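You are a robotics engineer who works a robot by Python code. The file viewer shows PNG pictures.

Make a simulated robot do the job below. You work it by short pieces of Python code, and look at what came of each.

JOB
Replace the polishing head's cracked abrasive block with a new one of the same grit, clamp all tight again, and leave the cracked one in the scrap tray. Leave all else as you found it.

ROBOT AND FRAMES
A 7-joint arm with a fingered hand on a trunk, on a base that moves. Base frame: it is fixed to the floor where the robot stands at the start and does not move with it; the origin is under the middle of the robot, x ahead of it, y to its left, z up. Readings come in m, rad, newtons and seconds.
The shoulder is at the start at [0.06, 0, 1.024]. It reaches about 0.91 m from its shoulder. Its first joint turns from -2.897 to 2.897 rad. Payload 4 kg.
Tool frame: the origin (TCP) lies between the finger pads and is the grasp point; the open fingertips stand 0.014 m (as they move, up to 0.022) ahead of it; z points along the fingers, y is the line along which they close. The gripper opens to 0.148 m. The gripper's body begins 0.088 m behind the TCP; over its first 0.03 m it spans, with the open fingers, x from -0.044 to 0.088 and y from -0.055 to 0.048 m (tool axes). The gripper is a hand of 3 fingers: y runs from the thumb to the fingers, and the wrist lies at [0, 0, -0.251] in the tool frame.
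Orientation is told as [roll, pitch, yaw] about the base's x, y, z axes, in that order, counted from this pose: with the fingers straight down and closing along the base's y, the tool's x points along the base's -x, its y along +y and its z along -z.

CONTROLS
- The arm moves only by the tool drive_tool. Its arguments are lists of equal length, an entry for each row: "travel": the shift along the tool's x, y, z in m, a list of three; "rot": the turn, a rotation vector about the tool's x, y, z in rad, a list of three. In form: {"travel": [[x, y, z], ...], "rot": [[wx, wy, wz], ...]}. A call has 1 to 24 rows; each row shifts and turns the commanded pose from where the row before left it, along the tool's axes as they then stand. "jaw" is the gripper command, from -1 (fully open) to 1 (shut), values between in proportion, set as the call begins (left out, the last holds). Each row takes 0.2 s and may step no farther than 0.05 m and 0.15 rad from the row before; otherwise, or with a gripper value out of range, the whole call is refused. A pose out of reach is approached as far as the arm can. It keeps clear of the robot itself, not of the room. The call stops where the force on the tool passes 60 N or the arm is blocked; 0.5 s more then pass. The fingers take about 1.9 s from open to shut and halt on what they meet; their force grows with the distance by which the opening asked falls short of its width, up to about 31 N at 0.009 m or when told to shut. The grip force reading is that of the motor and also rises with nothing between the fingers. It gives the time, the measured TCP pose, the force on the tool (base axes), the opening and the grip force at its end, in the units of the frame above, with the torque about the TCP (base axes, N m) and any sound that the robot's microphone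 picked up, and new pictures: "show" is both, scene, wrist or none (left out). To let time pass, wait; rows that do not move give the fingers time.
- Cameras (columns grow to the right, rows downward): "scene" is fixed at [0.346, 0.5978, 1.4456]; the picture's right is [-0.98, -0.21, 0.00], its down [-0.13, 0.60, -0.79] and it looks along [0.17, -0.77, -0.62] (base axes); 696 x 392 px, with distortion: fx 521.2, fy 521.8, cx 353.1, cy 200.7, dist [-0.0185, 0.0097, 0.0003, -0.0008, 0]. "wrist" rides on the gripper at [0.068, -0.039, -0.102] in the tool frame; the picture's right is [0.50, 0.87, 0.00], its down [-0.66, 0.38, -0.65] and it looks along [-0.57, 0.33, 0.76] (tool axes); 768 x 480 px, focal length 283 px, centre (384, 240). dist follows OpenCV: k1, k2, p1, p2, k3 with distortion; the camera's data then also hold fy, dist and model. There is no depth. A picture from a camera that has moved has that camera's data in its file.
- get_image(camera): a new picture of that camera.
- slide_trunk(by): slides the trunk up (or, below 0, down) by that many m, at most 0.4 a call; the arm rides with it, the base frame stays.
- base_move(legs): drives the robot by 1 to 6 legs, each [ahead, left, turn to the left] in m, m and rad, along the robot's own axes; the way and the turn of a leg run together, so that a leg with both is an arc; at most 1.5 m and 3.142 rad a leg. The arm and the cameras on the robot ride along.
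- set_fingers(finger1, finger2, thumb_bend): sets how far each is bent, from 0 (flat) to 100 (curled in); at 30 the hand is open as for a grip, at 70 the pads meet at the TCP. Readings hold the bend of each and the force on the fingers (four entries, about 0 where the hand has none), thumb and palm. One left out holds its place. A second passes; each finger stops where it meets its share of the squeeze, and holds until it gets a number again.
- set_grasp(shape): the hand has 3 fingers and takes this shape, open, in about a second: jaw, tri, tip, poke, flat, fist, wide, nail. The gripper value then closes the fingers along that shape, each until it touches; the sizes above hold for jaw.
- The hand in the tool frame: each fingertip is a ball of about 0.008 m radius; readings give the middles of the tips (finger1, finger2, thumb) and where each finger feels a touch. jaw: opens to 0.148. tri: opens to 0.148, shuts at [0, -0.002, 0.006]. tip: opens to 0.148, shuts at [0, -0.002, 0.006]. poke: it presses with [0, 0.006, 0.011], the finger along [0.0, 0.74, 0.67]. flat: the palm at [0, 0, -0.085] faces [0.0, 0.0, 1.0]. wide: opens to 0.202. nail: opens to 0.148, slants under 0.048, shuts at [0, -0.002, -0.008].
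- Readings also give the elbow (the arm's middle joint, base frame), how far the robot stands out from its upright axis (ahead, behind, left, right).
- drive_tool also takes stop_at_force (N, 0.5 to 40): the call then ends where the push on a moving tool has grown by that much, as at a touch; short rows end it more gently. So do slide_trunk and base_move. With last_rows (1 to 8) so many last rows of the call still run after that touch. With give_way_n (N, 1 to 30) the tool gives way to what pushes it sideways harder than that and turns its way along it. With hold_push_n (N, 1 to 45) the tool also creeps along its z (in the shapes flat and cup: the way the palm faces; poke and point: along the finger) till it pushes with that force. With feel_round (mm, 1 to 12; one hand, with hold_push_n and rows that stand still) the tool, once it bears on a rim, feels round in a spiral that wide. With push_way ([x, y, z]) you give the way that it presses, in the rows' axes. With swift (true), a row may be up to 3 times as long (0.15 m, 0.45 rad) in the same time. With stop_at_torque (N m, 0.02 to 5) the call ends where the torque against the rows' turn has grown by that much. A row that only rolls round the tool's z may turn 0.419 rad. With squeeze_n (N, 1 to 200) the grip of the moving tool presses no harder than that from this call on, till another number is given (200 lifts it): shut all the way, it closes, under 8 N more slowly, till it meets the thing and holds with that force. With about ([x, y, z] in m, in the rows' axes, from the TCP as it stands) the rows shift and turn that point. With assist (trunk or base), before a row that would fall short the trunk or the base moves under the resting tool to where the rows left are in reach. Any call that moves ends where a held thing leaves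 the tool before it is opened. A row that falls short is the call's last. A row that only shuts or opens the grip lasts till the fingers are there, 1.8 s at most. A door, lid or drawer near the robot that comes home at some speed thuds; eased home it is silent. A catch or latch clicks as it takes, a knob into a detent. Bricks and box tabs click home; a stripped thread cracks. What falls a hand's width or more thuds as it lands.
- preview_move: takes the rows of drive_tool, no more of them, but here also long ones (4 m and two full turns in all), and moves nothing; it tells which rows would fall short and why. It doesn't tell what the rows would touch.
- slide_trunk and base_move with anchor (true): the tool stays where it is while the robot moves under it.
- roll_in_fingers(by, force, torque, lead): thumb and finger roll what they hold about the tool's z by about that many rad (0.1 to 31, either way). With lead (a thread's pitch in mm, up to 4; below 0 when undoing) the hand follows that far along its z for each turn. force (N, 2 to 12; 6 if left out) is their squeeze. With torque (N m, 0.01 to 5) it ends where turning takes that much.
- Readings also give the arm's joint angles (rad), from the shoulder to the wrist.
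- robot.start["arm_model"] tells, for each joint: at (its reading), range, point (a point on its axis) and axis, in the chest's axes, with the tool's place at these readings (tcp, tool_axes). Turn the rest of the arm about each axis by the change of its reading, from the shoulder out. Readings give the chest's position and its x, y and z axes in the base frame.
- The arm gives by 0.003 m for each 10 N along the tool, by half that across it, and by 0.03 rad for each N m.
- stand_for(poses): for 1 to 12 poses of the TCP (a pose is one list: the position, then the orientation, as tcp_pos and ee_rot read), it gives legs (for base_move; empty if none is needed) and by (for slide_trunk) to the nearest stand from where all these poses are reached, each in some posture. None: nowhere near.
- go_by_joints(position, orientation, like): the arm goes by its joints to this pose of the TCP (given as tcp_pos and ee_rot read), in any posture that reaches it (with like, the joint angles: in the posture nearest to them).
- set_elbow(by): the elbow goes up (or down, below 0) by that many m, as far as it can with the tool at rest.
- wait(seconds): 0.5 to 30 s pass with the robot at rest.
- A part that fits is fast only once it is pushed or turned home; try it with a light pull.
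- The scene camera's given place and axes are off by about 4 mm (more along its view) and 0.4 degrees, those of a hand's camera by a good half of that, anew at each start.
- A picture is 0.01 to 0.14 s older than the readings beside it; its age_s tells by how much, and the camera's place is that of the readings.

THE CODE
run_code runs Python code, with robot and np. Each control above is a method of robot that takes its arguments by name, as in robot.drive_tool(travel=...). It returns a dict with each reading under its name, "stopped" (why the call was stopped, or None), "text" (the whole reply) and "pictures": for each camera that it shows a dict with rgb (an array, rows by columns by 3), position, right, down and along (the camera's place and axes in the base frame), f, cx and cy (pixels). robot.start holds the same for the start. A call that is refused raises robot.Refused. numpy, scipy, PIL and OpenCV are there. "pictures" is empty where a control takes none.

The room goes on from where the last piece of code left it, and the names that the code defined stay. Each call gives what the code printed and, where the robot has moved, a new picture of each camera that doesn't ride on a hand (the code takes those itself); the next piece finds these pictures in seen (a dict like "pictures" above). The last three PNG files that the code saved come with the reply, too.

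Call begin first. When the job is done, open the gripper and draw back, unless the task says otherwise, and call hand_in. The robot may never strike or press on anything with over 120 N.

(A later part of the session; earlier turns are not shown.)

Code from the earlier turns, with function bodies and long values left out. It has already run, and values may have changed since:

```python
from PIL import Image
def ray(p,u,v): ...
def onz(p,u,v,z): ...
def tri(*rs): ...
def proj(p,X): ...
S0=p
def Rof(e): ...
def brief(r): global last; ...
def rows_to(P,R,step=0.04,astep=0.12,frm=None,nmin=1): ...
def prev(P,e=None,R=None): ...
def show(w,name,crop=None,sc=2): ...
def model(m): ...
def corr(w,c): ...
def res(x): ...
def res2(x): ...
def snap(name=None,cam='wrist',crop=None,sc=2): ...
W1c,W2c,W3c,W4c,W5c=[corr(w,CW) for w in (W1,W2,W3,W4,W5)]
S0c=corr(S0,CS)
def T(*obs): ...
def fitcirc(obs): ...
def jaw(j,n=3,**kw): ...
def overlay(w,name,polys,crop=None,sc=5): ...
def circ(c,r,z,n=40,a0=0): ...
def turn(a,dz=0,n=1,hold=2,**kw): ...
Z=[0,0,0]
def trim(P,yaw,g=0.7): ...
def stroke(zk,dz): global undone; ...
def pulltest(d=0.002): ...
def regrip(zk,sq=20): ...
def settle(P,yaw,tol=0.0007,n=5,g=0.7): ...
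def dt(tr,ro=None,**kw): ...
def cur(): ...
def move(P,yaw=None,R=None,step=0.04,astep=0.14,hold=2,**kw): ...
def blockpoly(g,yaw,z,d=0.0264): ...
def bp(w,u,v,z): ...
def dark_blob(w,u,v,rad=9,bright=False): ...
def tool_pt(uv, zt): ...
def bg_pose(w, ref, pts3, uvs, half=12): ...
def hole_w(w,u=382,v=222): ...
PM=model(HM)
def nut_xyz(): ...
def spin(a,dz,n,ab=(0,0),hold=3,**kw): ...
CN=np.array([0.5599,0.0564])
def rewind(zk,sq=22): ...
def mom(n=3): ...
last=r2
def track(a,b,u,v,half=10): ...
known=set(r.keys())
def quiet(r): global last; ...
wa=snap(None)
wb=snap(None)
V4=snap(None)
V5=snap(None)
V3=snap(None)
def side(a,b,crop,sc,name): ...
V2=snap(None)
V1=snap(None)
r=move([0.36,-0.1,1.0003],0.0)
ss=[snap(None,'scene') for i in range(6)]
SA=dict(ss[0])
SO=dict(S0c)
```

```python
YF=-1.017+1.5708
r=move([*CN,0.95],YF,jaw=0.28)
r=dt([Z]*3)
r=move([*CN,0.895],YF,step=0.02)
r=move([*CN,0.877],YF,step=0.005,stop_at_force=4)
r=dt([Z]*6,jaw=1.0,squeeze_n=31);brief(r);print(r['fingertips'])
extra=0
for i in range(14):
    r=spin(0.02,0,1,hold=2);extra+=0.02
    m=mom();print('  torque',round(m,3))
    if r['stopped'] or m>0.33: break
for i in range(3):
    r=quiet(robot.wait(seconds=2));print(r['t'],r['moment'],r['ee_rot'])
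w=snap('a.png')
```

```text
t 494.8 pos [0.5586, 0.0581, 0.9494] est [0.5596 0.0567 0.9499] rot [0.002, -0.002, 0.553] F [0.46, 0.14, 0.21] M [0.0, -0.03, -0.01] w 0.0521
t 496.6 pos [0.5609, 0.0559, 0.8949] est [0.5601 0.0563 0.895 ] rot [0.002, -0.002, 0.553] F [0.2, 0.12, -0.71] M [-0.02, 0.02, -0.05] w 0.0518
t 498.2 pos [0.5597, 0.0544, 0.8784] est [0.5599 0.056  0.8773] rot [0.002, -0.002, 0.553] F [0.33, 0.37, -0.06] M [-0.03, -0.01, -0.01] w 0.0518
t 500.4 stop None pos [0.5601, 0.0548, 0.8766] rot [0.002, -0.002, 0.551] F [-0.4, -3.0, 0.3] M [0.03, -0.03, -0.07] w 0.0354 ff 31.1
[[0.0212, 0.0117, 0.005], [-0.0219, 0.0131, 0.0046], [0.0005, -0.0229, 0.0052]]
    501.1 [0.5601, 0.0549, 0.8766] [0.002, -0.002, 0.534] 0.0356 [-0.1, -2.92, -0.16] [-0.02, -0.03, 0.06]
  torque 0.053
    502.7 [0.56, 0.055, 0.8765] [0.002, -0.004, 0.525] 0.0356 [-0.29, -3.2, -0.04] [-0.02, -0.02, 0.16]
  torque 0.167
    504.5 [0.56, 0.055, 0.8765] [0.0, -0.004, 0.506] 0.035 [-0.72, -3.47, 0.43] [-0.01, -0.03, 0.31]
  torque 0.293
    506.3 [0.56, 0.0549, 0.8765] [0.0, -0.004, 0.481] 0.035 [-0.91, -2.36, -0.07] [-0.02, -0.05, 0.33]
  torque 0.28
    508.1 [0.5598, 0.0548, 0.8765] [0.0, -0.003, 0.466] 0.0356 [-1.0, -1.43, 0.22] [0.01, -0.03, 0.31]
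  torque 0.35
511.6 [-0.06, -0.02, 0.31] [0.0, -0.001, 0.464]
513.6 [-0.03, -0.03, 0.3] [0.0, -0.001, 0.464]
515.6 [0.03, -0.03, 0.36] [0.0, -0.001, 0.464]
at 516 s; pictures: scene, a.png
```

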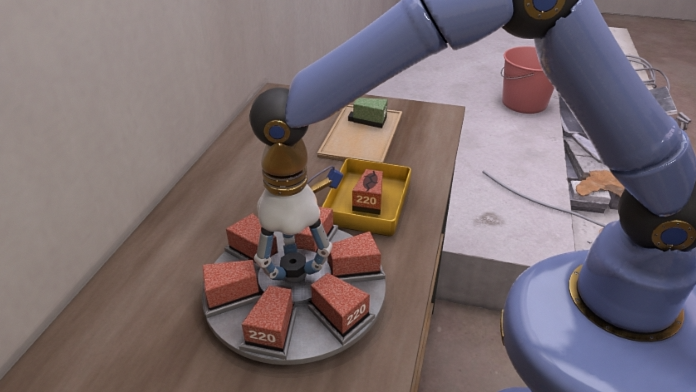

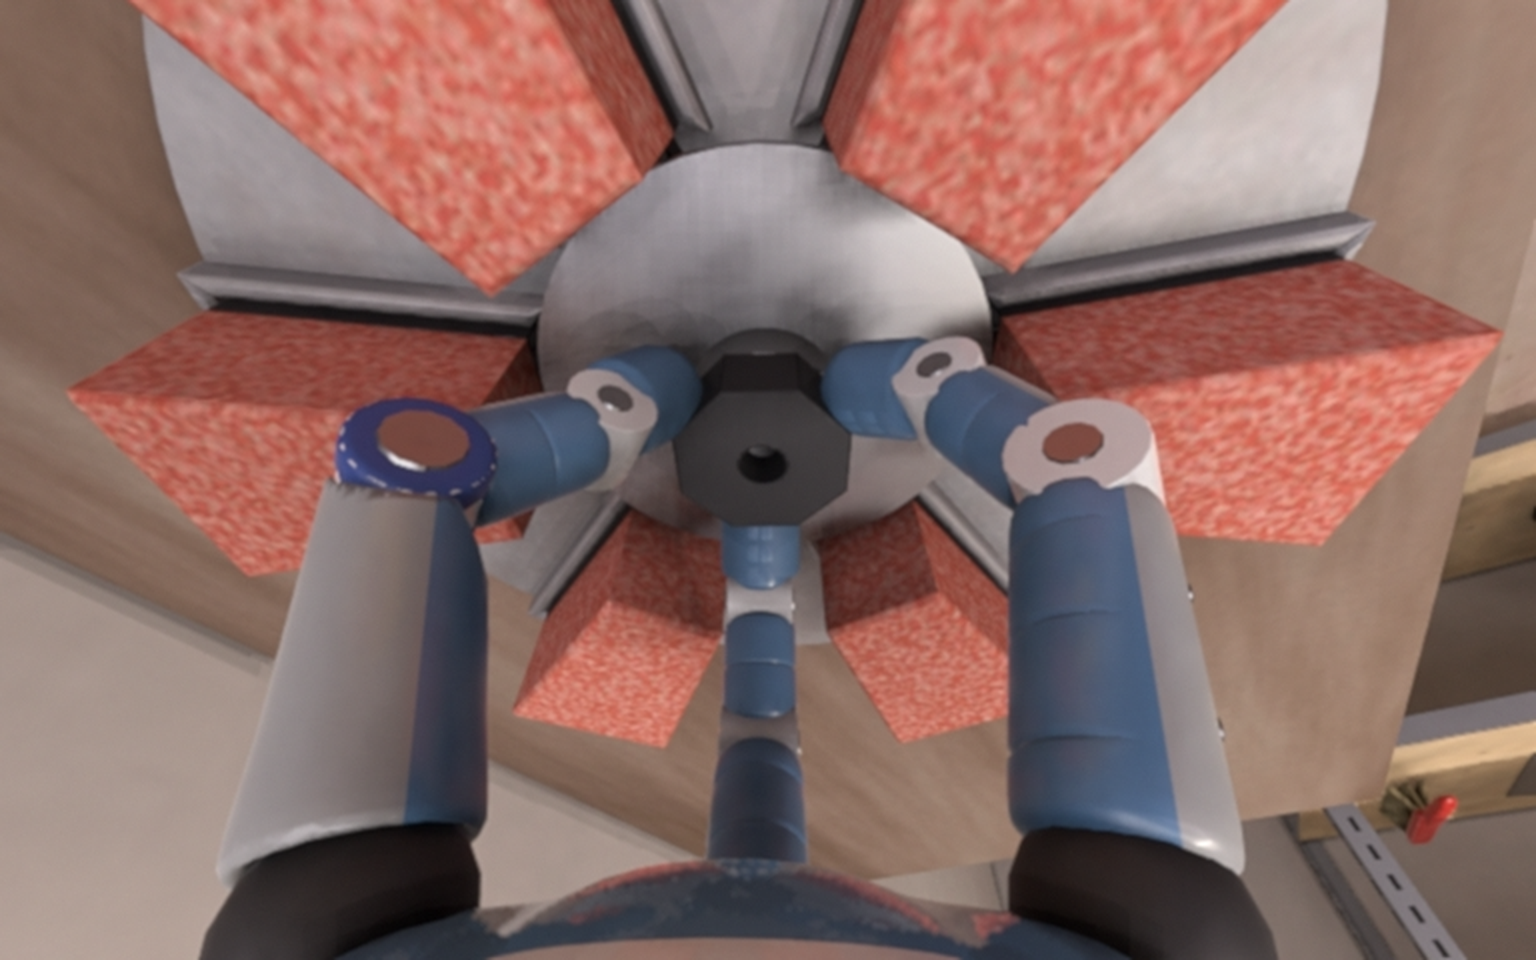

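```python
r=dt([Z]*4,jaw=0.28)
r=move([*CN,0.93],step=0.008)
r=dt([Z]*3,jaw=-1.0)
r=move([0.4481,-0.0015,1.0003],0.0);robot.wait(seconds=0.7);V1=snap('b.png')
r=move([0.30,-0.20,1.01],0.0)
r=quiet(robot.wait(seconds=5));brief(r)
ss=[snap(None,'scene') for i in range(6)]
SB=dict(ss[0]);SB['rgb']=np.mean([x['rgb'] for x in ss],0).astype(np.uint8)
for k in range(6):
    print(k,[ (track(SO,SB,*(proj(S0c,PM[4*k+j])[0]-0.5),6)[0]).round(1).tolist() for j in range(4)])
print('hole',dark_blob(SO,292.5,260.6,5),dark_blob(SB,292.5,260.6,5))
for nm,u,v in [('front rail',286,355),('right rail',380,274),('tray',392,228),('board',322,153),('green',380,103)]:
    print(nm,track(SO,SB,u,v))
side(SO,SB,(190,85,425,375),3.4,'a.png')
```

```text
t 520.3 pos [0.5606, 0.0566, 0.9306] est [0.56   0.0564 0.9301] rot [0.0, -0.002, 0.455] F [-0.02, 0.19, 0.03] M [-0.02, -0.01, 0.02] w 0.0552
t 523.6 pos [0.4475, -0.0008, 1.0026] est [ 0.448  -0.0014  1.0008] rot [-0.003, -0.005, -0.003] F [-0.68, 0.29, 0.65] M [-0.01, -0.01, 0.01] w 0.1477
t 526.5 pos [0.3001, -0.1995, 1.0099] est [ 0.3    -0.1999  1.01  ] rot [-0.001, 0.001, -0.003] F [0.05, -0.1, 0.08] M [0.02, 0.02, 0.0] w 0.1477
t 531.5 stop None pos [0.3002, -0.1995, 1.0099] rot [-0.001, 0.001, -0.003] F [1.2, 0.1, 0.4] M [-0.03, -0.05, 0.01] w 0.1477 ff 0.0
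0 [[-0.5, -0.5], [-0.2, -0.4], [-0.7, -0.6], [-0.6, -0.4]]
1 [[-0.7, -0.4], [-0.7, 0.9], [-0.9, 0.2], [-0.9, 0.0]]
2 [[-0.6, 0.4], [-0.7, 0.3], [-0.1, 0.2], [-0.4, 0.4]]
3 [[0.1, 0.4], [0.1, 0.4], [0.1, 0.4], [0.1, 0.4]]
4 [[0.5, 0.2], [0.4, 0.0], [0.6, 0.0], [0.4, 0.0]]
5 [[0.2, -0.4], [0.4, -0.4], [0.3, -0.6], [0.1, -0.6]]
hole (np.float64(293.095000419931), np.float64(261.06402082931015)) (np.float64(292.9370336943621), np.float64(261.0674022948706))
front rail (array([-0.3,  0. ]), 0.99)
right rail (array([-0.4,  0.1]), 0.99)
tray (array([0. , 0.1]), 0.99)
board (array([0., 0.]), 1.0)
green (array([0., 0.]), 1.0)
at 532 s; pictures: scene, b.png, a.png
```

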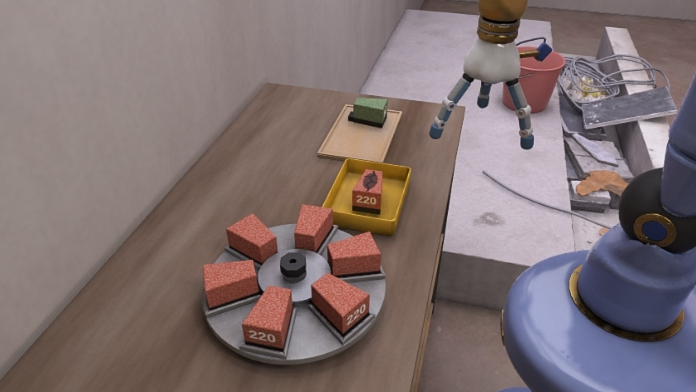

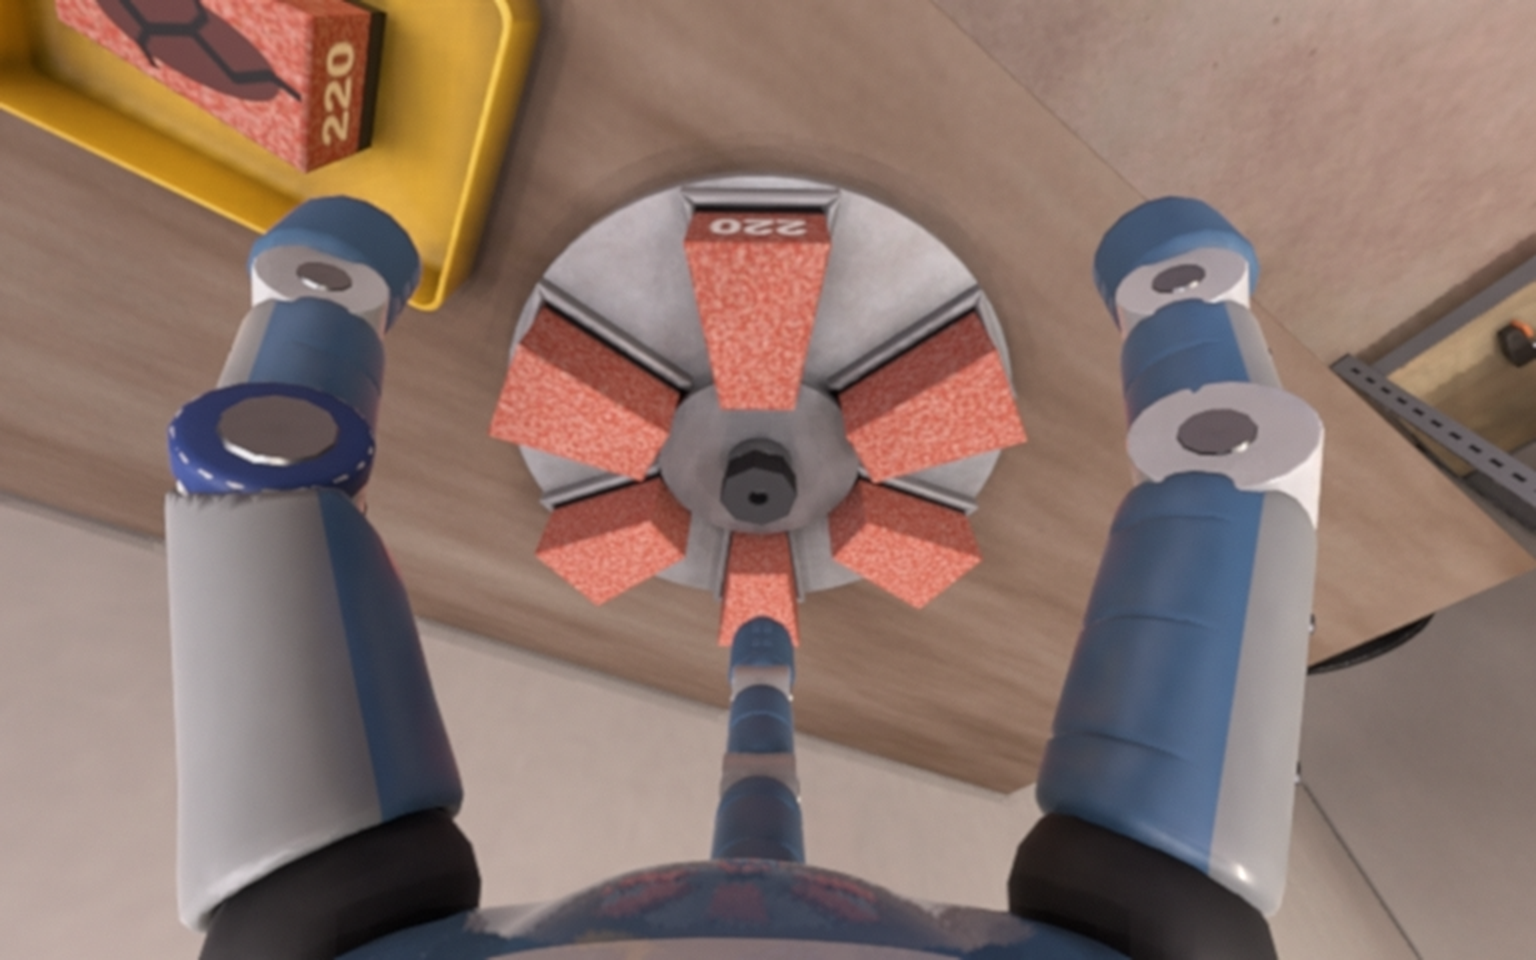

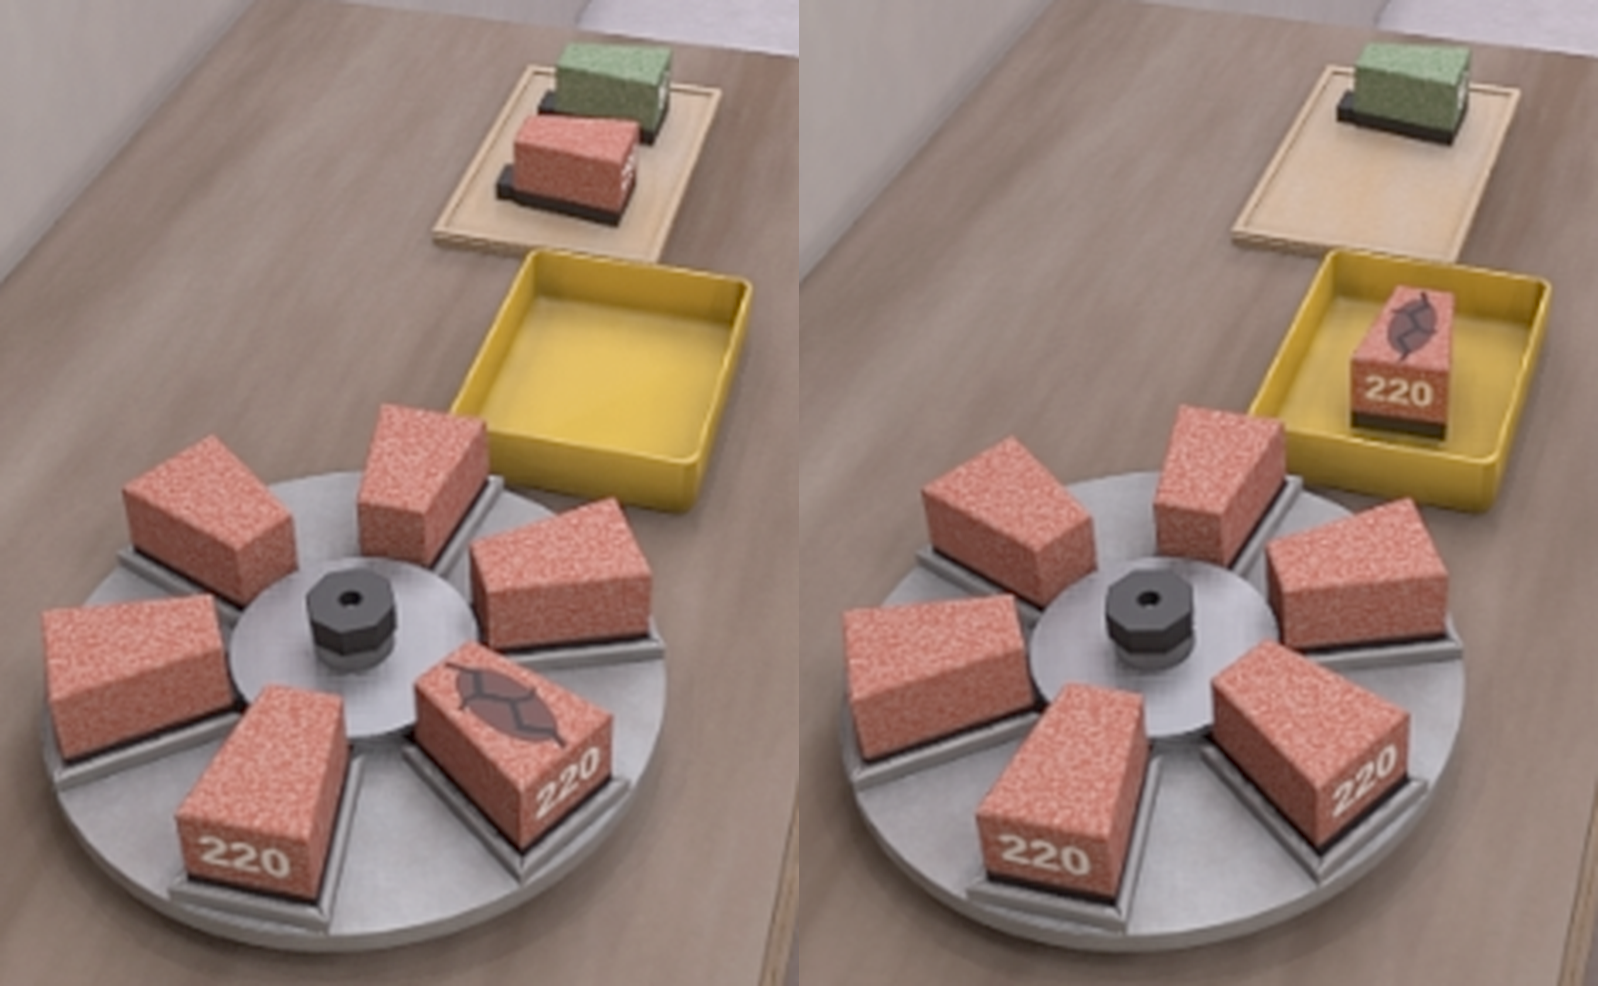

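Request:
hand_in()

```text
Handed in.
```

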